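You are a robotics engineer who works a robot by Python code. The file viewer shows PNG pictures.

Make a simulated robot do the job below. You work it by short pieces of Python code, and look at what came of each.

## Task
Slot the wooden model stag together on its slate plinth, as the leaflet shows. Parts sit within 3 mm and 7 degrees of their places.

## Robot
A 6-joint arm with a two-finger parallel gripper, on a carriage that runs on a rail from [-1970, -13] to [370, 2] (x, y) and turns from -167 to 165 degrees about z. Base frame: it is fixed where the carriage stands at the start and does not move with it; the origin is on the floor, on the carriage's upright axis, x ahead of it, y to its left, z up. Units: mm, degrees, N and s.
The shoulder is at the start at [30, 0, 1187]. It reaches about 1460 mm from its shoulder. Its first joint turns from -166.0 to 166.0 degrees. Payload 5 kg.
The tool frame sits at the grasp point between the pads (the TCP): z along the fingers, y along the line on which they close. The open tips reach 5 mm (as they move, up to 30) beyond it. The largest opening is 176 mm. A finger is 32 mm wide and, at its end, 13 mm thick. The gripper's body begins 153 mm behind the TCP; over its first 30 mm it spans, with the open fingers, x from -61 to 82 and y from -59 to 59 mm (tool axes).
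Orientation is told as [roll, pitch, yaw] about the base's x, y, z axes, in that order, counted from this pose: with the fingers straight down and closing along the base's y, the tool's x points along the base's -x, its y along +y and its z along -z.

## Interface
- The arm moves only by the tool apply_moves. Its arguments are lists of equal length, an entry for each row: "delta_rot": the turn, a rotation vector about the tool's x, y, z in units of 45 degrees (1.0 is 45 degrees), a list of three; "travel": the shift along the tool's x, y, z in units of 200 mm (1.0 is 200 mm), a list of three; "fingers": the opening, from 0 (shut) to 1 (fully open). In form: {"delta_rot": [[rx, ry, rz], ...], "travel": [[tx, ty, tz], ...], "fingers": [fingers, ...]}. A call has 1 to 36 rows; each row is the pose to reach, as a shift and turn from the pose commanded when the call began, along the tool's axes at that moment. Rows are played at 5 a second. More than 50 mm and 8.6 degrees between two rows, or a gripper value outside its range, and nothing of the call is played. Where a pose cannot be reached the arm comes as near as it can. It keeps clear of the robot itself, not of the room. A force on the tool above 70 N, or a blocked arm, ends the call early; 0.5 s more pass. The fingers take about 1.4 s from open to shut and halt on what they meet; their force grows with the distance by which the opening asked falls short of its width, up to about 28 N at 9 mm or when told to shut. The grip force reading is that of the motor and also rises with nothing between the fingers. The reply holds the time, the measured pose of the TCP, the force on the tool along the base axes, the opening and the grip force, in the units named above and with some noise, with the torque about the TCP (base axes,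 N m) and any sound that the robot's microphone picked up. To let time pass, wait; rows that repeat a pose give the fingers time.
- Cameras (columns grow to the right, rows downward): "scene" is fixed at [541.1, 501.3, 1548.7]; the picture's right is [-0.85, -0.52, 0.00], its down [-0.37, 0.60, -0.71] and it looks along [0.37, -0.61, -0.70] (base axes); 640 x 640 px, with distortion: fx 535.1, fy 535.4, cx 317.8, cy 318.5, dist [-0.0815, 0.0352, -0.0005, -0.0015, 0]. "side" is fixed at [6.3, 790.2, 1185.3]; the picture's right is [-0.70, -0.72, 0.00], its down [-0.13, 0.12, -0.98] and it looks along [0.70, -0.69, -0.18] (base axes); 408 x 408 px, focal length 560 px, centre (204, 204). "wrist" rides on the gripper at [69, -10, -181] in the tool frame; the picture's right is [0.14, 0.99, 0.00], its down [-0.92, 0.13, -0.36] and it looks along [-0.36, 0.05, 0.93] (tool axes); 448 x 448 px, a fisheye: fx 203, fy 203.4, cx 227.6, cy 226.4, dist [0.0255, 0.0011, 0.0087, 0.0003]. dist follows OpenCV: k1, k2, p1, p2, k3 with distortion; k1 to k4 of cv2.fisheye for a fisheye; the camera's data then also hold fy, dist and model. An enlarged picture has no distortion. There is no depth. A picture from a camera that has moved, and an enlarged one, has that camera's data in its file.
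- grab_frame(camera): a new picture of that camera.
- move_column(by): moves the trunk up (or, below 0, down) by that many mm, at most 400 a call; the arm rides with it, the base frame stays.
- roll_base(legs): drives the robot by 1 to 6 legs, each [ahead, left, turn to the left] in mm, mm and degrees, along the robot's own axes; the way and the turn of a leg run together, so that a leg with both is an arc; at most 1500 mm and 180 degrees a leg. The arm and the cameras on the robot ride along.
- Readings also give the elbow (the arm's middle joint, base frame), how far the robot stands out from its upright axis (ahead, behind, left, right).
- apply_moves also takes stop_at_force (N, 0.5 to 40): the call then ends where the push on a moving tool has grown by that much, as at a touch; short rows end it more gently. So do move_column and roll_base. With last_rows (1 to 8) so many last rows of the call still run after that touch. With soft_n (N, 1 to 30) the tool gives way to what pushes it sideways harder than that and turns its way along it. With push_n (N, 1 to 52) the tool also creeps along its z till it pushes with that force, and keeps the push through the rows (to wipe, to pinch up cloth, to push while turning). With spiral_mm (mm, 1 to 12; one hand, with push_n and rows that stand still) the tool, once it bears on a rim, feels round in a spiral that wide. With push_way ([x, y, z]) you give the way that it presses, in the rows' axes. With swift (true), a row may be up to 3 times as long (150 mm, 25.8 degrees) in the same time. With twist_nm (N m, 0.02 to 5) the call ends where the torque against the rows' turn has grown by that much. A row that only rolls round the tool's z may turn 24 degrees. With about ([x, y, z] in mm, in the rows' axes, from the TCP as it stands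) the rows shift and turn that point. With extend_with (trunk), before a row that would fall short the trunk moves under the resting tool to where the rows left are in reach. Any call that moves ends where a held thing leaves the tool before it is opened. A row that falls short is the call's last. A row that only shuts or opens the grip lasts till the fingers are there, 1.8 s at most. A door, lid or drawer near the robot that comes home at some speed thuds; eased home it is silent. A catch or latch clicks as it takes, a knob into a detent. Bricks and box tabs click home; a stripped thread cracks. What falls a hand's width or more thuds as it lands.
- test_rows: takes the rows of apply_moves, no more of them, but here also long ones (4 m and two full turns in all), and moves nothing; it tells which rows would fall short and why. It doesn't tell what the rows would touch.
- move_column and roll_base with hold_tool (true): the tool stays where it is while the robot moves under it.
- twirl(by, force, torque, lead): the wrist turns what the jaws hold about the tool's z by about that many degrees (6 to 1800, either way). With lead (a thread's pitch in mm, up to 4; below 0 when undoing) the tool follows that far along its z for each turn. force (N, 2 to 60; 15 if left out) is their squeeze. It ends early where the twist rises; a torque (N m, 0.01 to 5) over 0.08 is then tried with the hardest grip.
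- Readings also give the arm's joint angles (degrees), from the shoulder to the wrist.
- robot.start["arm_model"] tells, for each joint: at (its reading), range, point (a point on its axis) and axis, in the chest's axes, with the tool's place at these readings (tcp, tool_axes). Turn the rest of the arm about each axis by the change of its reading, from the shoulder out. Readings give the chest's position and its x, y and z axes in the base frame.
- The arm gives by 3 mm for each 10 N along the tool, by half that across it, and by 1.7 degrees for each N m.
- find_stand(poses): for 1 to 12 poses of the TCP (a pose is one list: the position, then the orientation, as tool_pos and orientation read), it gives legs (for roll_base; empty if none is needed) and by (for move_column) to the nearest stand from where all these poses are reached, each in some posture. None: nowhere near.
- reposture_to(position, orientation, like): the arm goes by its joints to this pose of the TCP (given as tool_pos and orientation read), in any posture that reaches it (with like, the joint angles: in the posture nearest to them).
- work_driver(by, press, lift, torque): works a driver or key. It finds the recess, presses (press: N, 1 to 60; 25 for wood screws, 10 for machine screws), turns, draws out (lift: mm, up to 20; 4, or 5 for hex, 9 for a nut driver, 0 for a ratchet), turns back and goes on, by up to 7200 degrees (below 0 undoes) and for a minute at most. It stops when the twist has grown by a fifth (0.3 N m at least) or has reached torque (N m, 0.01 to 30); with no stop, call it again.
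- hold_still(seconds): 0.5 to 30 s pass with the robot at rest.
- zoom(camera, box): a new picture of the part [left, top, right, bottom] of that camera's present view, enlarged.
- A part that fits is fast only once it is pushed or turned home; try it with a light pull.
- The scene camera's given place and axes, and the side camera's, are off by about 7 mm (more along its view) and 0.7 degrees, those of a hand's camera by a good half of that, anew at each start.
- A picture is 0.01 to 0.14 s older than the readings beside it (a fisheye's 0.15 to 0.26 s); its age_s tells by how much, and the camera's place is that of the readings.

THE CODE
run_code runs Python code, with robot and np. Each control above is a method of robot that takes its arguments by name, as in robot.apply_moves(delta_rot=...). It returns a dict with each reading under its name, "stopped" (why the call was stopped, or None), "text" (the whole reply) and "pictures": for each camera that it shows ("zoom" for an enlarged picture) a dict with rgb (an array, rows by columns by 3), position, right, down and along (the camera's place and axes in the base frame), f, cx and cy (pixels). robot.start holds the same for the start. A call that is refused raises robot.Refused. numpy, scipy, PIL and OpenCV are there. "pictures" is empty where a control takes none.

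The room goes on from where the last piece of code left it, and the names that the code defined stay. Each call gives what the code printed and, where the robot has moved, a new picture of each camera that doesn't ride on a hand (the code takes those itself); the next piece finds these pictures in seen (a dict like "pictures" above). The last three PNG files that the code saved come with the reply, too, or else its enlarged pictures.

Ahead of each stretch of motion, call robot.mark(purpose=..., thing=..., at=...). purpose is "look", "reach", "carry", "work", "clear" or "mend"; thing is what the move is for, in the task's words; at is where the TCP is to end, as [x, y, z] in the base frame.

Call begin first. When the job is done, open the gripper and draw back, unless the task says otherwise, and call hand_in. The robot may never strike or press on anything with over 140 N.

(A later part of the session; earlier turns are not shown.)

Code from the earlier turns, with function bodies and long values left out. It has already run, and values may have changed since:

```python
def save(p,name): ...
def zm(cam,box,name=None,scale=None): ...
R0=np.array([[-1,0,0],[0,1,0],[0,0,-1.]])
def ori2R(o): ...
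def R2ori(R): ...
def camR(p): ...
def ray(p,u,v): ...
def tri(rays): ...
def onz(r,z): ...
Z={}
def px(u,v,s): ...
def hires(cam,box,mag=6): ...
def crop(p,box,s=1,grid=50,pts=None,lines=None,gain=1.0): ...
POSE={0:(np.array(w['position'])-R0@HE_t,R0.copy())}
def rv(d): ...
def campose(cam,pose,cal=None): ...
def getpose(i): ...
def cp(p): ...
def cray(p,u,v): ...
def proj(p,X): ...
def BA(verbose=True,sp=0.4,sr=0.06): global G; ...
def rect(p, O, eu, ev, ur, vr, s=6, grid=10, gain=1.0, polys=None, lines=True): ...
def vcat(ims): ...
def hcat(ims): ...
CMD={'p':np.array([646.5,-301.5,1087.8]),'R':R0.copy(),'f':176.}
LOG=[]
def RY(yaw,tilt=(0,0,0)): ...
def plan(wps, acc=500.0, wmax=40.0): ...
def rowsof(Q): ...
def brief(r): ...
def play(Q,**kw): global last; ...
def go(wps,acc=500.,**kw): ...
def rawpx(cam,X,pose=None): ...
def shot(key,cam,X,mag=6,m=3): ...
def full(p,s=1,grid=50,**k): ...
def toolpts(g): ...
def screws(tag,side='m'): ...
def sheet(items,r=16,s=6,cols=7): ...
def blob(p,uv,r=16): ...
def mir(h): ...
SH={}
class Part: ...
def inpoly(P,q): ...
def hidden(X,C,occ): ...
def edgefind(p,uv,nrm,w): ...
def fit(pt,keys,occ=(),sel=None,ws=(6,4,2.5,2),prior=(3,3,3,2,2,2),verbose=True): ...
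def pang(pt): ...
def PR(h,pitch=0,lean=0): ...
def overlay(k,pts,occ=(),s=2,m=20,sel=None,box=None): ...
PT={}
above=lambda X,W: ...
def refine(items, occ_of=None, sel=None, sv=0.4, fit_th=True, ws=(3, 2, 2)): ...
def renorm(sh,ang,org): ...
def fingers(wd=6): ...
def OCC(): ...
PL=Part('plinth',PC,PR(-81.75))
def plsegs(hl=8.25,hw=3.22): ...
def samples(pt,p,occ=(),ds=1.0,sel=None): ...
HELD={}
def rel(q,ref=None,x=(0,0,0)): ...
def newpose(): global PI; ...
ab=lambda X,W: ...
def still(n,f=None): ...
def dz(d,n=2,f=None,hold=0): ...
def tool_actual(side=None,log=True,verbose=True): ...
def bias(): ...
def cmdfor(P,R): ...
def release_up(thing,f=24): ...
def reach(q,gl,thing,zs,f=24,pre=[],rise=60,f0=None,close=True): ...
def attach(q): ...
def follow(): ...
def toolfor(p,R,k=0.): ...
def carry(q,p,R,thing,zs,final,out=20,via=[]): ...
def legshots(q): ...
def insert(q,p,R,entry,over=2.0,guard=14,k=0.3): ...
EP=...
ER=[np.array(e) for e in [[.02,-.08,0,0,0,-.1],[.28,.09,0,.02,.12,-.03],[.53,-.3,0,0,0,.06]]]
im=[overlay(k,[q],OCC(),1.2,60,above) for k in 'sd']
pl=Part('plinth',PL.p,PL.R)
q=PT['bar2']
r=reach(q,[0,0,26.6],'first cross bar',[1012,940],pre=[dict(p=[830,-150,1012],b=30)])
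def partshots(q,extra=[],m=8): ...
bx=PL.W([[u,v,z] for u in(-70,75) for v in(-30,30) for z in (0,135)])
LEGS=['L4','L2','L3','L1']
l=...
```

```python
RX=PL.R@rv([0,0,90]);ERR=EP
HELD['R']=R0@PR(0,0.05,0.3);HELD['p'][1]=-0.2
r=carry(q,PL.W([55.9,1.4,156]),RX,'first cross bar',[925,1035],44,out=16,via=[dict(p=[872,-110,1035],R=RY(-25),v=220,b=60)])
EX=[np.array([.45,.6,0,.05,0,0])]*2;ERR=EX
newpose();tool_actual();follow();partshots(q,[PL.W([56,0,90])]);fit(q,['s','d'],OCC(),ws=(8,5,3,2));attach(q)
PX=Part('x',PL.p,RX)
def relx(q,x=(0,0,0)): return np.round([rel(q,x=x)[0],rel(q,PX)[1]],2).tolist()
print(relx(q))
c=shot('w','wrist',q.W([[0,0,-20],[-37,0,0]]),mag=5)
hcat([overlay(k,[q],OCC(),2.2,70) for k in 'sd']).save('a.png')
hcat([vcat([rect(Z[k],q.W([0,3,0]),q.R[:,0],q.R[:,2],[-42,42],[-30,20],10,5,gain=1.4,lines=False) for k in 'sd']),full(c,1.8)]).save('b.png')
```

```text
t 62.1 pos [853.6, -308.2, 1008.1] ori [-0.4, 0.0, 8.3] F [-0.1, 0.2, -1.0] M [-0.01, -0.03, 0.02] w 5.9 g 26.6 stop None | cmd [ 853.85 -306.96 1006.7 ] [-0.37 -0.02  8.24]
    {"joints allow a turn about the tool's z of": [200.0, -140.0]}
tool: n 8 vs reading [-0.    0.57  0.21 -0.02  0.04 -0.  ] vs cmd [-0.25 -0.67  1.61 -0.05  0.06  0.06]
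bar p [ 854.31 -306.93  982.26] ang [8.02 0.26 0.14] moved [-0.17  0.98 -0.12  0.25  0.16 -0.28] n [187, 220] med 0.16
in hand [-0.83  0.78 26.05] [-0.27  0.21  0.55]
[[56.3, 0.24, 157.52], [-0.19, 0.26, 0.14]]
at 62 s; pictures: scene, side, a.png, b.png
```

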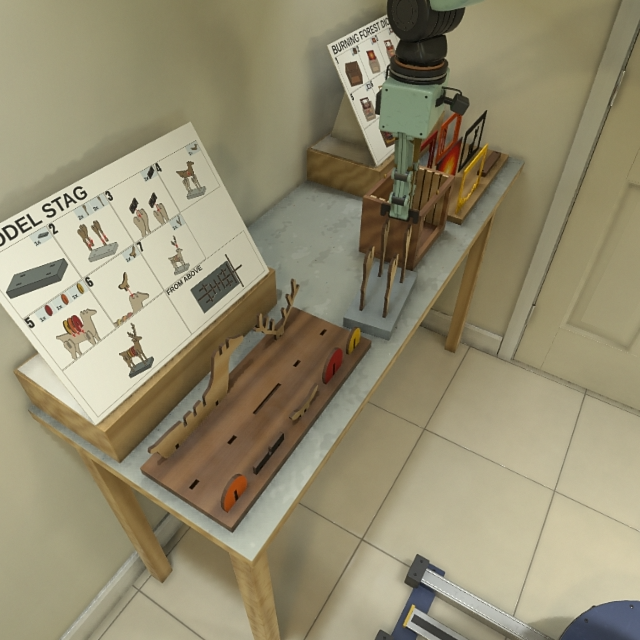

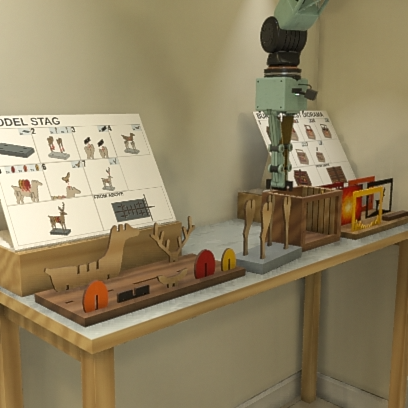

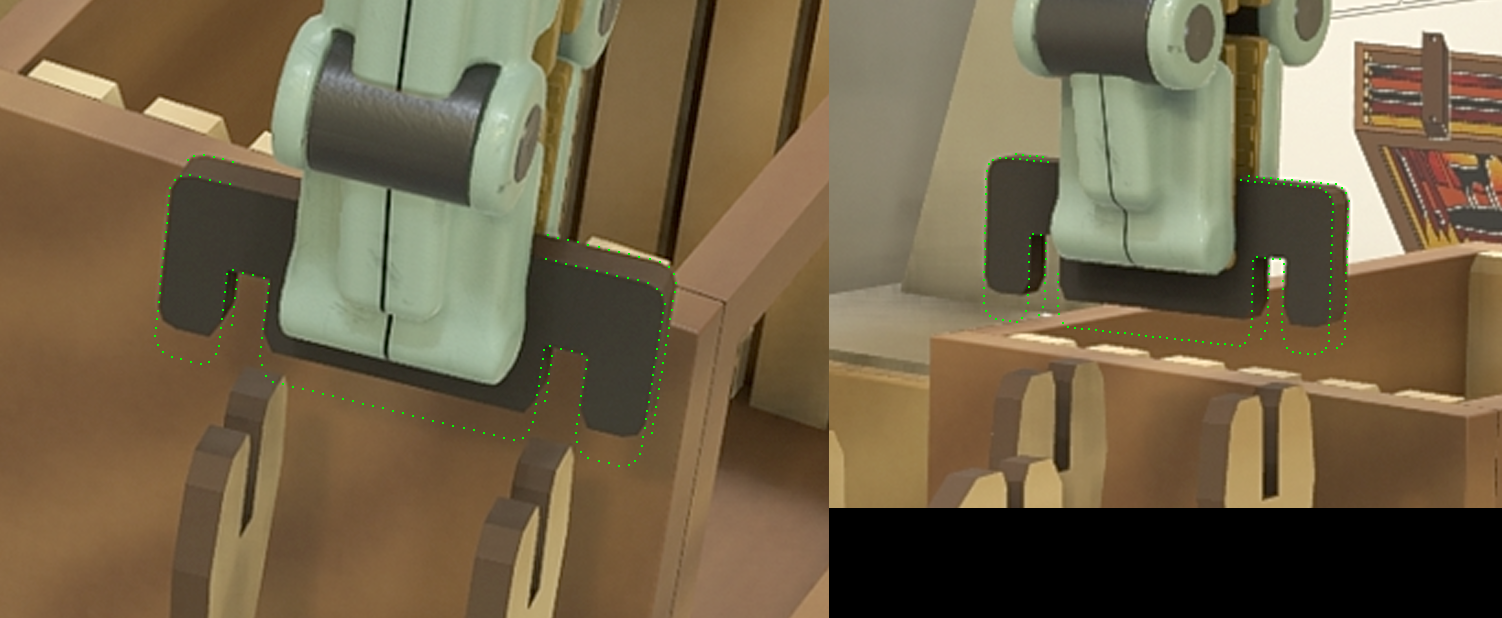

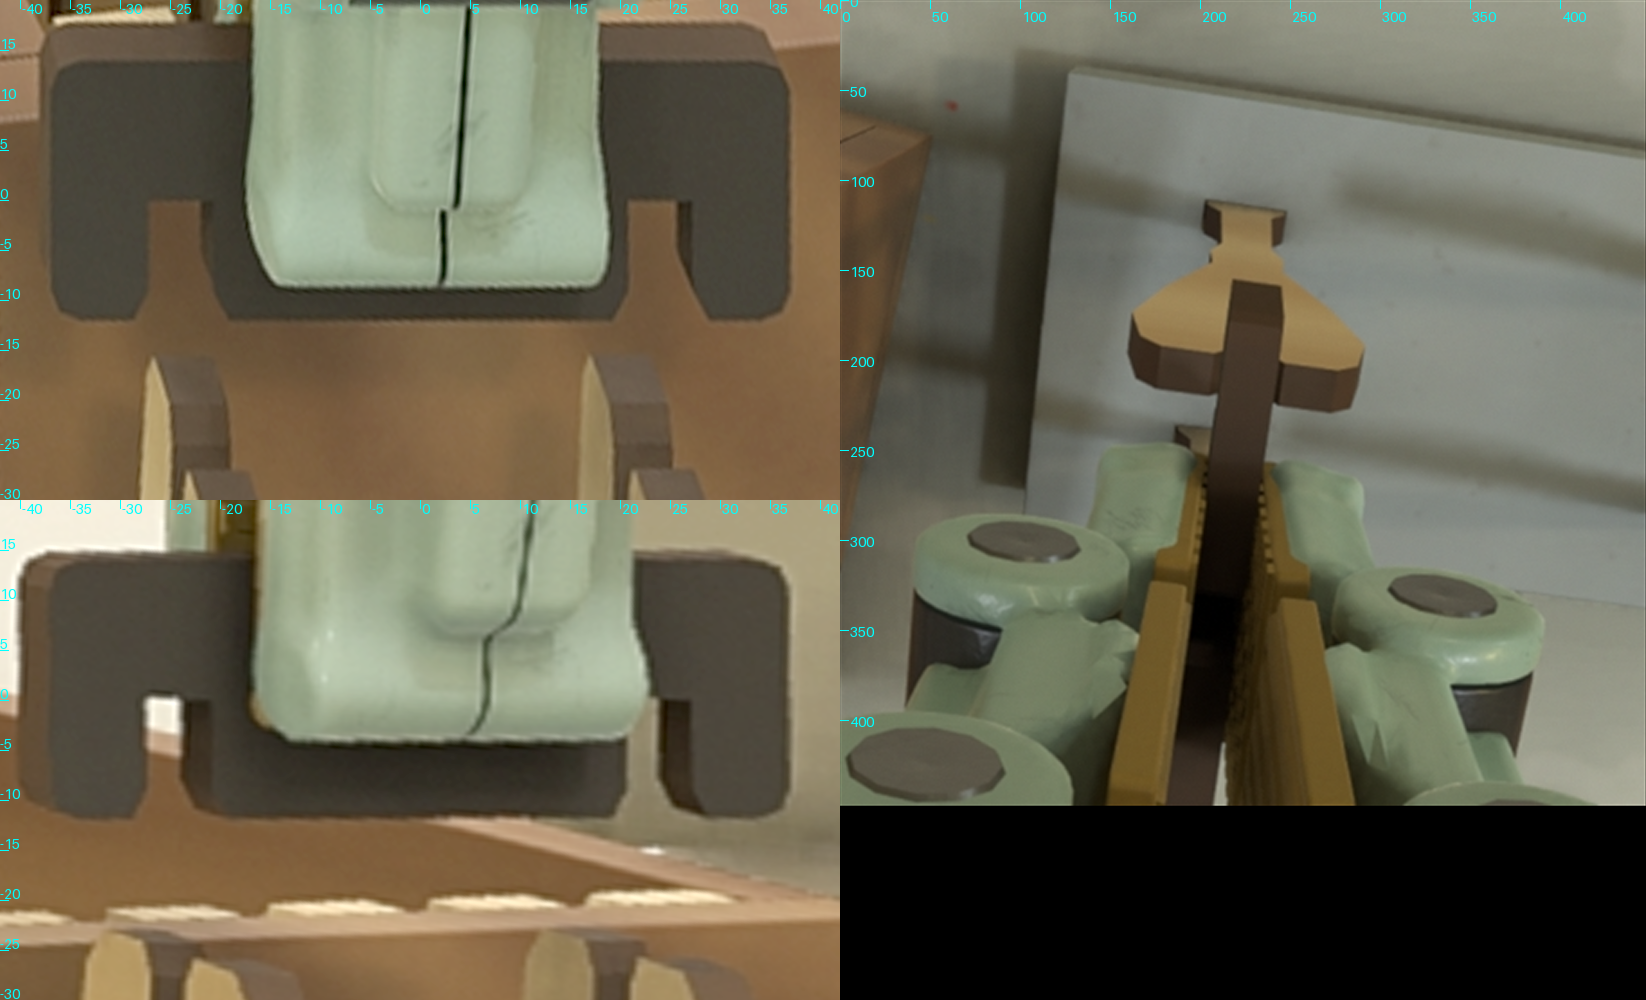

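```python
SH['bar']=np.array(mir([(3.2,1),(3.2,11),(4.8,14),(35,14),(37,12),(37,-10),(35,-12),(28.8,-12),(27.2,-9),(27.2,0),(20.8,0),(20.8,-9),(19.2,-12)]),float)
fit(q,['s','d'],OCC());attach(q);print(relx(q))
def wcheck(parts,key='w',show=True):
    # sideways offset (along the tool's y) of each part as the wrist camera sees it
    out=[];ey=POSE[PI][1][:,1]
    for pt in parts:
        c=Part(pt.shape,pt.p,pt.R);ax=np.argmax(np.abs(ey@c.R));pr=np.full(6,1e-3);pr[ax]=5
        for a in (0,1):
            if a!=ax:pr[a]=1
        occ=[o for o in OCC() if o is not pt]
        fit(c,[key],occ,prior=pr,verbose=False,ws=(8,5,3,2));out.append(c);print('  wrist sees',pt.shape,'shifted (u,v,z)',((c.p-pt.p)@PL.R).round(2))
    return overlay(key,out,fingers(),2.5,30)
wcheck([q,PT['L2']]).save('a.png')
```

```text
bar p [ 854.24 -306.79  982.38] ang [8.05 0.2  0.03] moved [-0.05  0.15  0.13 -0.1  -0.05  0.03] n [203, 259] med 0.16
in hand [-0.78  0.93 25.92] [-0.25  0.16  0.45]
[[56.15, 0.2, 157.64], [-0.16, 0.2, 0.03]]
  wrist sees bar shifted (u,v,z) [ 1.08  0.44 -0.  ]
  wrist sees front shifted (u,v,z) [ 0.78  0.03 -0.  ]
at 62 s; pictures: a.png
```

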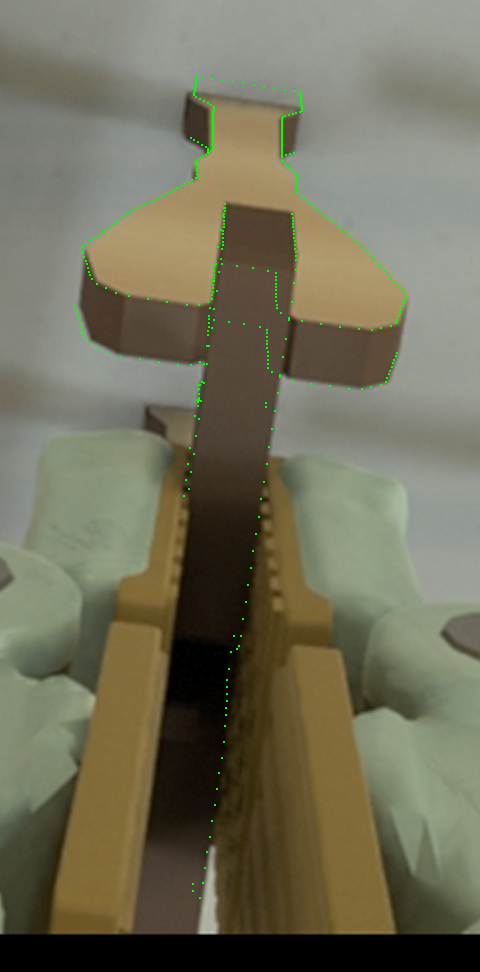

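```python
EX[0]=EX[1]=np.array([.2,-.35,0,.05,0,0])
def wp(uvz,ang=(0,0,0),base=None,k=0.3,**kw):
    return dict(toolfor(PL.W(uvz),(RX if base is None else base)@PR(*ang),k),**kw)
def after_stop(r):
    if r['stopped']:CMD['p'][2]=r['tool_pos'][2]+.3-0.35*r['wrist_force'][2]
def play(Q,**kw):
    global last
    Rc=CMD['R'].copy();Q0=np.vstack([np.r_[CMD['p'],0,0,0,CMD['f']],Q])
    r=robot.apply_moves(**rowsof(Q),**kw);last=r;e=Q[-1]
    if r['stopped']:
        import re;m=re.search(r'row (\d+)',r['stopped']);n=int(m.group(1)) if m else len(Q)
        s=np.linspace(0,n,400);S=np.array([np.interp(s,np.arange(len(Q0)),Q0[:,j]) for j in range(7)]).T
        e=S[np.argmin(np.linalg.norm((S[:,:3]-np.array(r['tool_pos']))*[.3,.3,1],axis=1))]
    CMD['p']=e[:3].copy();CMD['R']=Rc@rv(e[3:6]);CMD['f']=e[6]
    LOG.append(({k:np.copy(v) for k,v in CMD.items()},{k:v for k,v in r.items() if k!='pictures'}))
    brief(r);return r
def brief(r):
    print('t',r['t'],'pos',r['tool_pos'],'ori',r['orientation'],'F',r['wrist_force'],'M',r['moment'],'w',r['gripper_width'],'g',r['grasp_force'],'stop',r['stopped'],'| cmd',CMD['p'].round(2),R2ori(CMD['R']).round(2))
    ex={k:v for k,v in r.items() if k not in robot.start and not k.startswith(('joints allow','stopped in'))}
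    if ex:print('   ',ex)
u=55.75
r=go([wp([u,1.6,147],(0,-4,0),v=20,b=2),wp([u,1.6,138],(0,-6,0),v=14),wp([u,1.6,123.8],(0,-6,0),v=20),wp([u,-1.2,123.6],(0,-6,0),v=6),
      wp([u,-1.1,118.5],(0,-4,0),v=8),wp([u,0,113.5],v=10),wp([u,0,110.3],v=10)],acc=60,stop_at_force=5);after_stop(r)
def survey(keys,ws=(10,6,3,2),box=None):
    bx=PL.W([[u,v,z] for u in(-70,75) for v in(-38,38) for z in (20,140)]) if box is None else box;shot('s','scene',bx);shot('d','side',bx)
    for k in keys:
        l=PT[k];fit(l,['s','d'],OCC(),ab,ws=ws,verbose=False);print(k,relx(l) if abs(l.R[:,0]@PL.R[:,0])<.5 else np.round(rel(l),2).tolist())
    return hcat([overlay(k,[PT[n] for n in keys],OCC(),1.8,40,ab) for k in 'sd'])
newpose();tool_actual(log=False);follow();survey(['bar2','L4','L2']).save('a.png')
```

```text
t 66.8 pos [854.2, -306.0, 962.7] ori [-0.5, -0.3, 8.4] F [0.4, 1.2, 3.5] M [-0.03, 0.08, 0.0] w 5.9 g 26.3 stop None | cmd [ 853.29 -306.74  960.11] [-0.45 -0.19  8.43]
tool: n 8 vs reading [-0.6  -0.49 -0.08  0.03 -0.04 -0.01] vs cmd [ 0.31  0.25  2.52 -0.   -0.16 -0.04]
bar2 [[55.7, 0.62, 112.0], [-0.1, -0.2, -0.14]]
L4 [[55.64, 24.39, 112.0], [-0.1, -0.17, -0.19]]
L2 [[55.53, -23.45, 111.93], [-0.17, -0.2, -0.23]]
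at 67 s; pictures: scene, side, a.png
```

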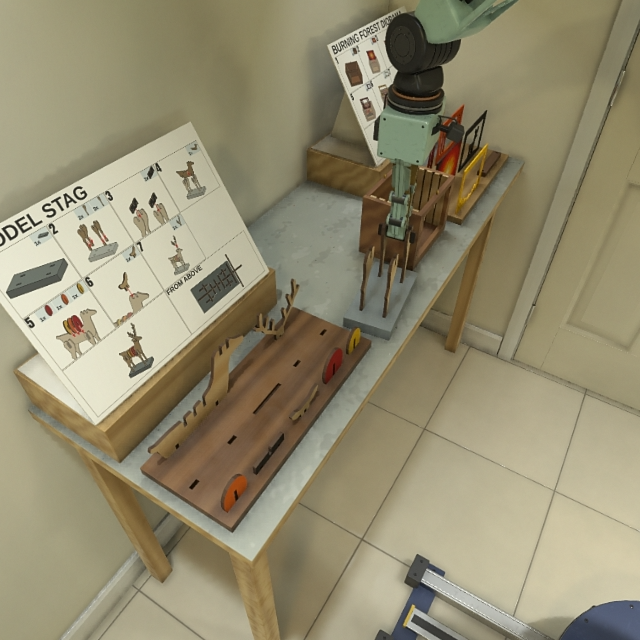

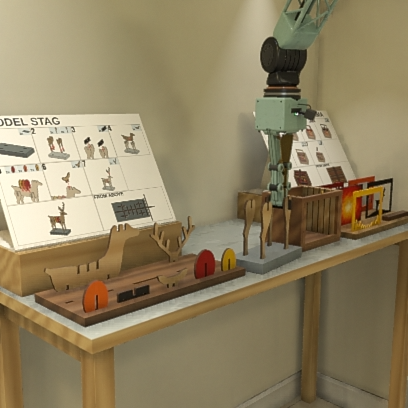

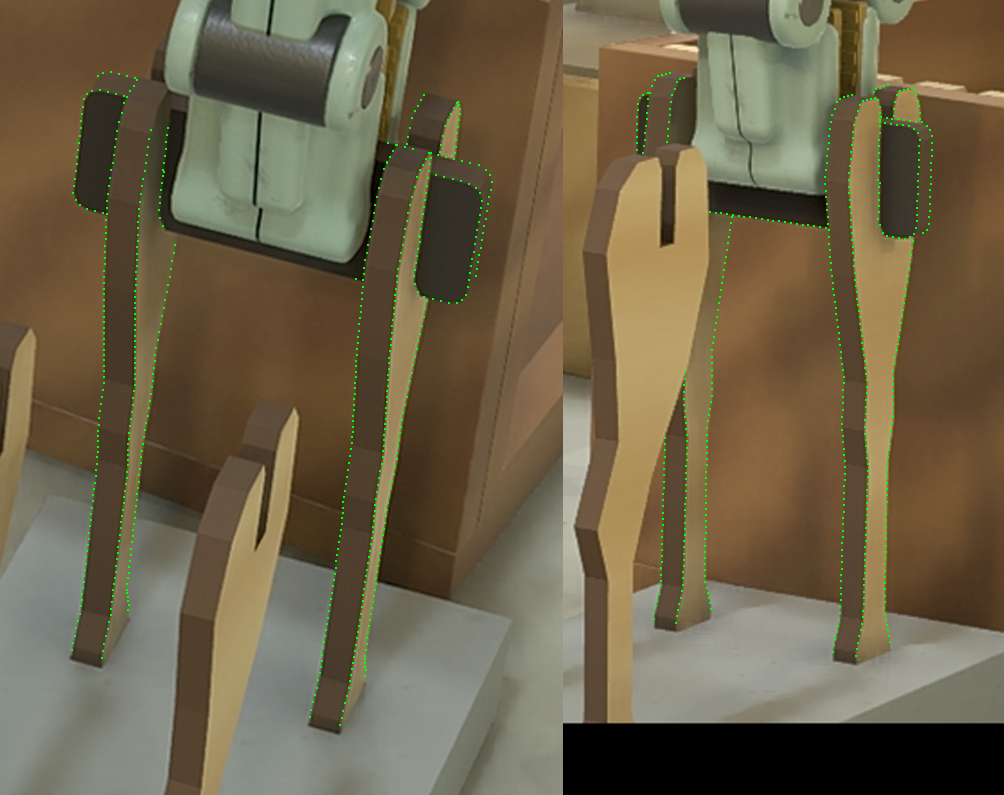

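```python
EX.append(np.array([.31,.25,1.1,0,-.16,-.04]))
CMD['p'][2]+=0.6
for e in EX[2:]:e[2]-=0.6
release_up('first cross bar',20)
q=PT['bar1'];ERR=ER
r=reach(q,[0,0,26.8],'second cross bar',[1022,940],pre=[dict(p=[838,-130,1022],R=RY(-30),b=40)])
newpose();tool_actual();partshots(q);fit(q,['s','d'],OCC(),above,prior=(3,3,3,1,1,1));attach(q)
hcat([overlay(k,[q],OCC(),2.2,60,above) for k in 'sd']).save('a.png')
survey(['bar2']+LEGS)
assert 5<r['gripper_width']<7 and abs(HELD['p'][0])<2
HELD['R']=R0@PR(-.2,0.1,0.4);HELD['p'][1]=0.8;ERR=EX
mid=(rel(PT['L1'],x=(0,0,20))[0]+rel(PT['L3'],x=(0,0,20))[0])/2;dd=rel(PT['L3'],x=(0,0,20))[0]-rel(PT['L1'],x=(0,0,20))[0];yw=-0.8*np.degrees(np.arctan2(dd[0],dd[1]));print(mid,yw)
r=carry(q,PL.W([mid[0],mid[1],151]),RX@PR(yw),'second cross bar',[925,1030],39,out=16,via=[dict(p=[835,-90,1030],R=RY(-18),v=220,b=50)])
newpose();tool_actual();follow();partshots(q,[PL.W([-42,0,90])]);fit(q,['s','d'],OCC(),ws=(8,5,3,2));attach(q);print(relx(q))
c=shot('w','wrist',q.W([[0,0,-20],[-37,0,0]]),mag=5)
hcat([overlay(k,[q],OCC(),2,90) for k in 'sd']+[wcheck([q,PT['L1']])]).save('b.png')
```

```text
t 67.5 pos [854.5, -306.9, 961.2] ori [-0.5, -0.3, 8.4] F [-0.1, -1.0, -0.2] M [0.01, 0.01, 0.01] w 20.2 g 0.1 stop None | cmd [ 853.29 -306.74  960.71] [-0.45 -0.19  8.43]
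    {'mean force': [0.55, -0.31, 1.15]}
t 72.8 pos [827.7, 169.1, 849.9] ori [0.1, 0.0, -89.4] F [1.2, 0.5, 0.9] M [-0.01, -0.08, -0.05] w 6.1 g 26.1 stop None | cmd [827.12 168.39 848.73] [  0.03   0.05 -89.51]
tool: n 8 vs reading [-0.36 -0.61  0.07  0.03 -0.02 -0.01] vs cmd [ 0.21  0.1   1.24 -0.02 -0.09  0.1 ]
bar p [827.07 168.3  821.87] ang [-89.45   0.04   1.36] moved [ 0.13 -0.57  0.04  1.34  0.03  0.16] n [85, 118] med 0.1
in hand [-0.2  -0.33 28.1 ] [-0.04  0.01  1.24]
bar2 [[55.91, -0.05, 111.99], [0.14, 0.06, -0.09]]
L4 [[56.0, 23.77, 112.08], [-0.14, -0.01, 0.08]]
L2 [[55.86, -24.11, 112.04], [-0.16, -0.07, 0.07]]
L3 [[-38.41, 23.82, 111.78], [-0.05, 1.55, 0.06]]
L1 [[-41.45, -23.78, 112.05], [0.09, -0.02, 0.04]]
[-39.66378299   0.00184022 131.91436444] -3.454611029793021
t 76.9 pos [840.0, -211.6, 1002.5] ori [-0.3, -0.1, 5.0] F [-0.3, 1.0, 0.2] M [-0.02, -0.04, 0.0] w 6.1 g 26.1 stop None | cmd [ 840.06 -212.32 1003.47] [-0.41 -0.07  4.95]
tool: n 8 vs reading [-0.29 -0.39  1.11  0.03 -0.03 -0.03] vs cmd [-0.35  0.33  0.14  0.14 -0.05  0.02]
bar p [ 839.77 -211.74  975.63] ang [ 4.75 -0.09 -0.01] moved [-0.18 -0.42  0.13 -0.13 -0.05 -0.02] n [212, 249] med 0.1
in hand [-0.01  0.38 27.98] [-0.22  0.05  0.27]
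[[-39.98, -0.56, 150.89], [-3.46, -0.09, -0.01]]
  wrist sees bar shifted (u,v,z) [0.54 0.25 0.  ]
  wrist sees hind shifted (u,v,z) [ 0.64 -0.1   0.  ]
at 77 s; pictures: scene, side, a.png
```

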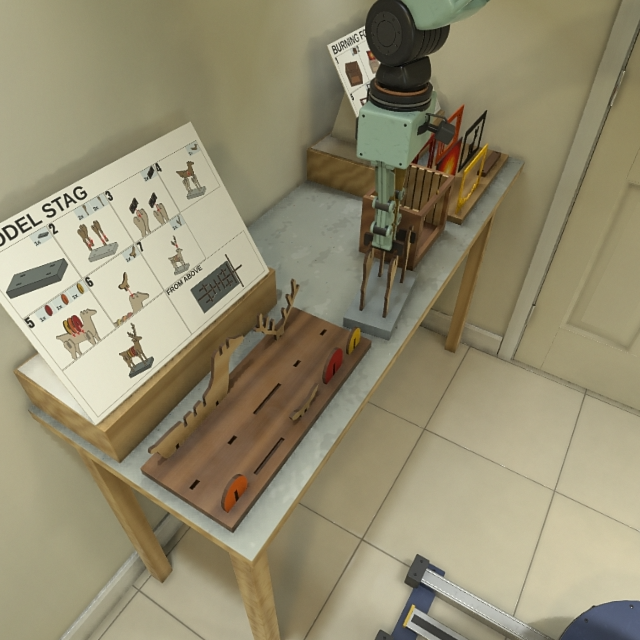

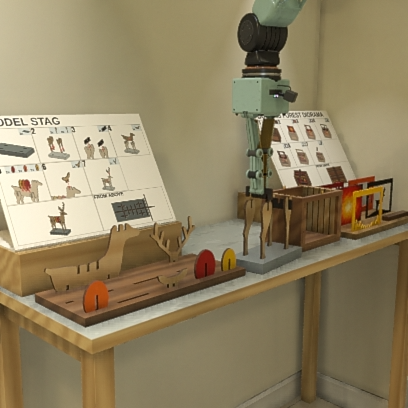

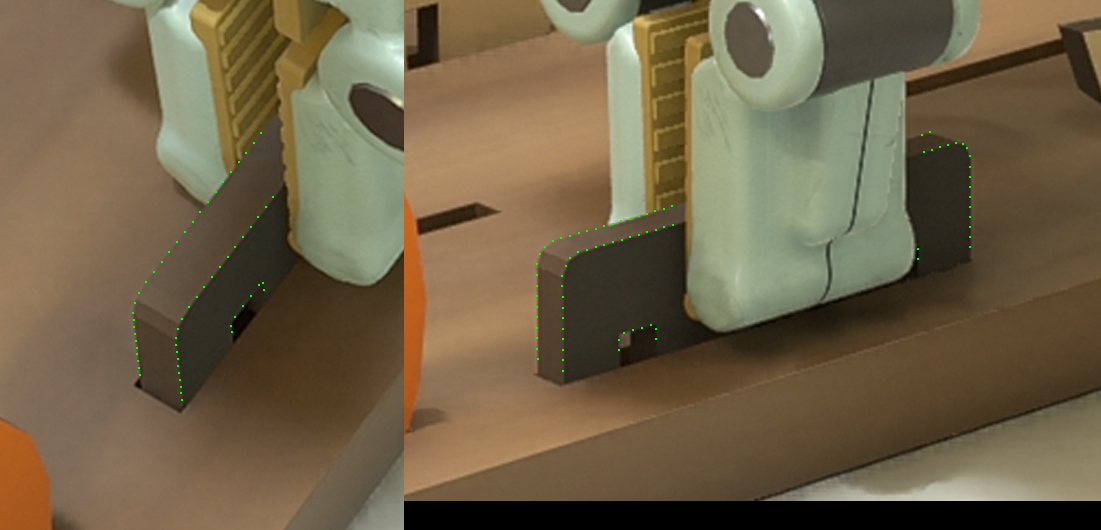

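```python
r=go([wp([-39.66,0,146],(yw,0,0),v=14,b=1),wp([-39.8,0,138],(yw,0,0),v=12),wp([-41.7,0,127],v=16),wp([-41.7,0,120],v=10),wp([-41.8,0,113.5],v=16),wp([-41.8,0,110.3],v=10)],acc=80,stop_at_force=6);after_stop(r)
newpose();tool_actual(log=False);follow();survey(['bar1','L3','L1'],ws=(14,8,4,2)).save('a.png')
```

```text
t 79.3 pos [842.0, -211.3, 984.4] ori [-0.2, -0.1, 7.4] F [0.3, -0.1, 0.4] M [0.01, 0.01, 0.0] w 6.1 g 26.5 stop stopped in row 10: the force on the tool changed by as much as was asked; the commanded pose now lies on the row's line, as far along as the tool got | cmd [ 840.28 -211.05  984.37] [-0.33 -0.    6.87]
tool: n 8 vs reading [-0.27 -0.32  0.12  0.03 -0.05 -0.01] vs cmd [ 1.45 -0.57 -0.04  0.17 -0.13  0.51]
bar1 [[-40.4, 1.39, 131.76], [-0.98, -0.1, 0.09]]
L3 [[-38.52, 25.41, 111.82], [0.63, 1.52, -0.56]]
L1 [[-41.05, -23.81, 112.05], [-0.08, 0.18, 0.05]]
at 79 s; pictures: scene, side, a.png
```

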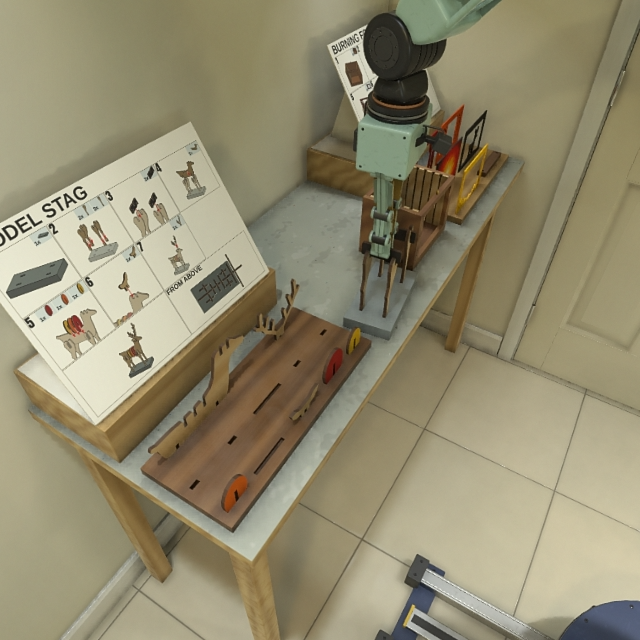

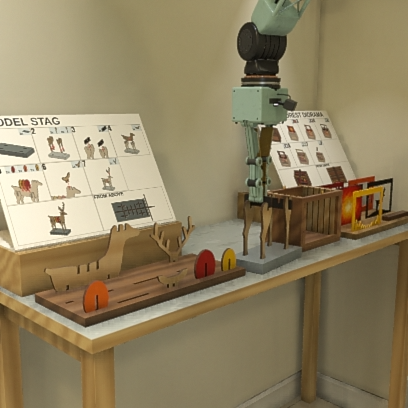

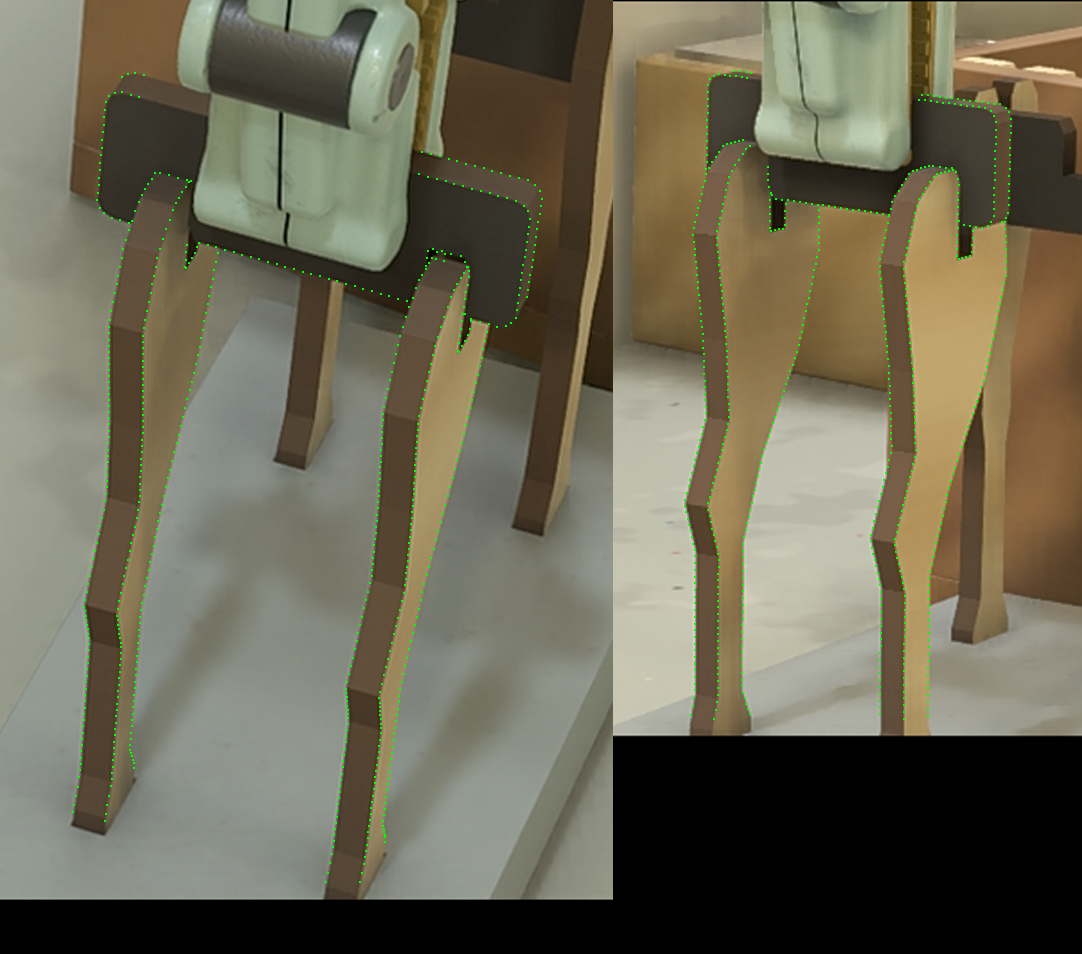

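```python
attach(q)
CMD['p']+=np.array([0.9,-0.35,0]);CMD['R']=rv([0,0,.3])@CMD['R'];EX.append(np.array([.55,-.22,0,.17,-.13,.21]))
robot.mark(purpose='mend',thing='second cross bar',at=wp([-41.8,0,112])['p'].round(1).tolist())
r=go([wp([-40.1,.8,133],(-1.6,0,0),v=6,b=.5),wp([-39.5,0.1,132.8],(-3.5,0,0),v=4,b=.5),wp([-39.5,0.1,126.5],(-3.3,0,0),v=8),wp([-41.7,0,120],v=10),wp([-41.8,0,113.5],v=16),wp([-41.8,0,110.3],v=10)],acc=80,stop_at_force=6);after_stop(r)
newpose();tool_actual(log=False);follow();survey(['bar1','L3','L1'],ws=(14,8,4,2)).save('a.png')
```

```text
in hand [ 0.09  0.66 28.02] [-0.16  0.06  0.27]
t 81.1 pos [841.8, -211.5, 984.4] ori [-0.3, 0.1, 6.0] F [0.3, 0.3, 2.0] M [-0.01, -0.02, 0.01] w 6.1 g 26.4 stop stopped in row 6: the force on the tool changed by as much as was asked; the commanded pose now lies on the row's line, as far along as the tool got | cmd [ 841.18 -211.4   984.56] [-0.33 -0.    7.17]
tool: n 8 vs reading [-0.43 -0.04 -0.01 -0.01 -0.05 -0.02] vs cmd [ 0.19 -0.14  0.39  0.    0.06 -1.2 ]
bar1 [[-40.05, 1.03, 131.71], [-2.36, 0.08, -0.28]]
L3 [[-37.29, 25.06, 111.59], [0.03, 2.09, -0.43]]
L1 [[-41.43, -23.33, 112.03], [-0.02, -0.01, -0.19]]
at 81 s; pictures: scene, side, a.png
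```

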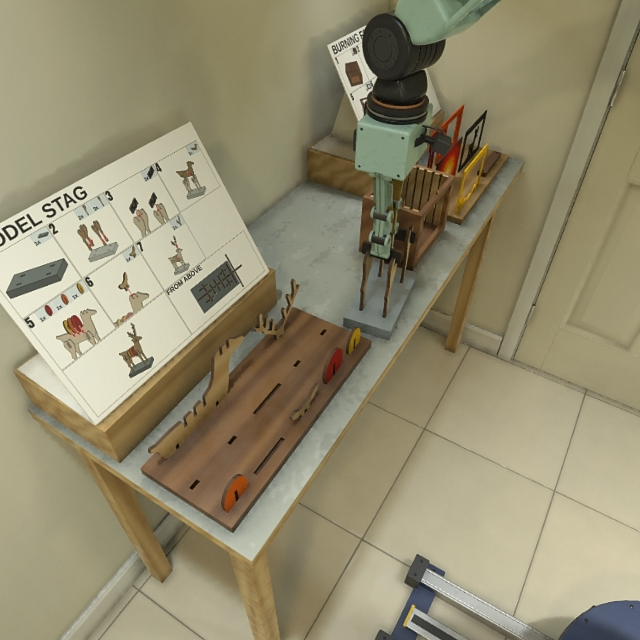

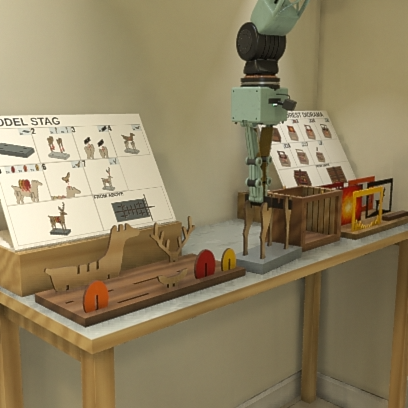

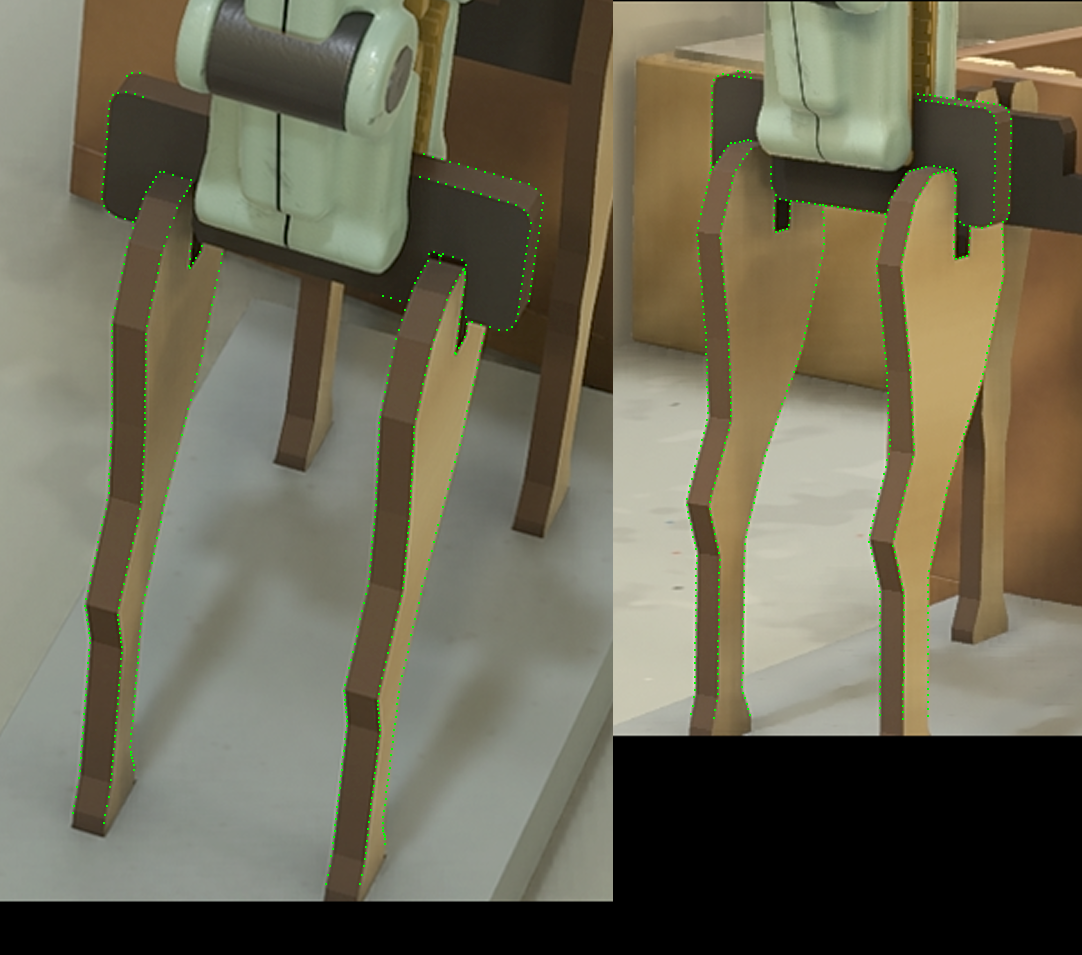

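```python
def resync(k=0.):
    P,R=POSE[PI];b=bias();CMD['p']=P-b[:3];CMD['p'][2]-=0.38*last['wrist_force'][2];CMD['R']=rv(-b[3:])@R
attach(q);resync()
r=go([wp([-40.05,1.0,130.9],(-2.0,-2.4,0),v=4,k=0),wp([-37.5,1.0,130.9],(-1.8,-2.4,0),v=4,k=0),wp([-37.6,.8,126.5],(-1.5,-1,0),v=6,k=0),wp([-41.5,0,120],v=10,k=0),wp([-41.8,0,113.5],v=16,k=0),wp([-41.8,0,110.3],v=10,k=0)],acc=60,stop_at_force=7)
newpose();tool_actual(log=False);follow();survey(['bar1','L3','L1'],ws=(14,8,4,2)).save('a.png')
if r['stopped']:resync()
```

```text
in hand [ 0.01  0.24 27.94] [-0.12  0.02  0.04]
t 84.7 pos [839.6, -209.7, 964.8] ori [-0.1, -0.3, 8.1] F [-0.1, -0.4, 2.4] M [0.0, 0.03, -0.01] w 6.1 g 26.3 stop None | cmd [ 839.98 -209.92  962.71] [-0.09  0.03  8.29]
tool: n 8 vs reading [-1.23 -0.42 -0.14  0.01 -0.04 -0.01] vs cmd [-1.61 -0.2   1.95  0.05 -0.37 -0.2 ]
bar1 [[-41.83, -1.53, 111.95], [-0.19, -0.39, -0.57]]
L3 [[-41.24, 22.71, 111.8], [-0.25, 0.27, 0.61]]
L1 [[-41.43, -25.39, 111.78], [-0.21, 0.16, 0.69]]
at 85 s; pictures: scene, side, a.png
```

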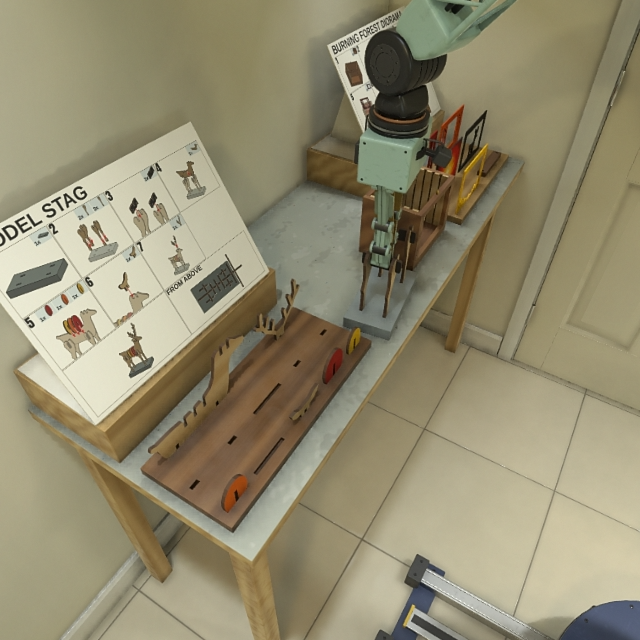

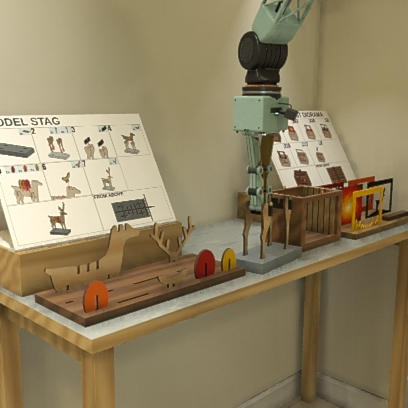

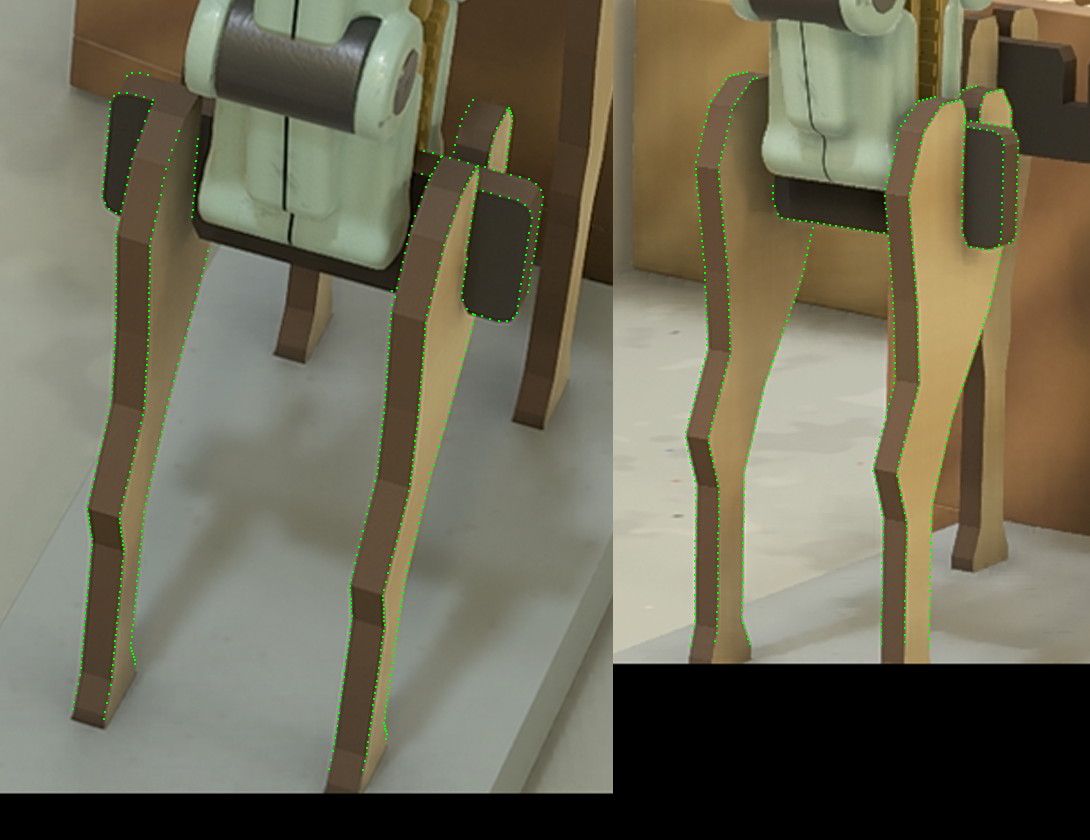

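```python
CMD['p']+=np.array([-0.7,0,0.4]);CMD['R']=rv([0,-.12,0])@CMD['R']
robot.mark(purpose='clear',thing='second cross bar',at=CMD['p'].round(1).tolist())
Q=still(2);Q[:,:3]+=PL.R[:,1]*1.1;Q[1,6]=20
r=play(Q)
q=PT['body'];ERR=ER
r=reach(q,[55,0,33.5],'body',[1022,975],f=26,pre=[dict(p=[868,-110,1022],R=RY(-28),b=40)])
newpose();tool_actual();partshots(q);fit(q,['s','d'],OCC(),above);attach(q)
hcat([overlay(k,[q],OCC(),1.3,30,above) for k in 'sd']).save('a.png')
survey(['bar1','bar2']+LEGS,ws=(14,8,4,2)).save('b.png')
```

```text
t 85.4 pos [840.0, -210.3, 962.4] ori [-0.1, -0.2, 8.1] F [-1.2, -0.6, -1.0] M [-0.01, 0.02, 0.01] w 20.2 g 0.0 stop None | cmd [ 840.37 -209.76  963.11] [-0.11 -0.09  8.29]
t 90.9 pos [959.1, 179.0, 860.9] ori [0.2, -0.2, -89.5] F [2.5, 1.6, -0.5] M [0.0, -0.1, -0.05] w 6.2 g 26.6 stop None | cmd [958.88 178.96 860.12] [  0.04   0.09 -89.53]
tool: n 5 vs reading [-0.7  -1.7   0.98  0.05 -0.02  0.02] vs cmd [-0.48 -1.66  1.76 -0.24 -0.18  0.05]
body p [957.79 234.05 826.88] ang [-89.56   0.05   1.11] moved [-0.02 -1.18  0.1   1.06 -0.01  0.03] n [672, 710] med 0.1
in hand [56.85 -0.23 34.84] [-0.08  0.2   0.89]
bar1 [[-37.28, -0.1, 111.6], [-0.3, 0.07, 2.1]]
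bar2 [[55.93, 0.02, 111.97], [0.22, 0.09, -0.09]]
L4 [[55.91, 23.82, 112.16], [-0.09, -0.05, 0.06]]
L2 [[55.91, -24.04, 112.04], [-0.1, -0.03, 0.04]]
L3 [[-37.24, 24.05, 111.64], [-0.09, 2.15, 0.0]]
L1 [[-37.17, -24.0, 111.69], [-0.11, 2.17, 0.06]]
at 91 s; pictures: scene, side, a.png, b.png
```

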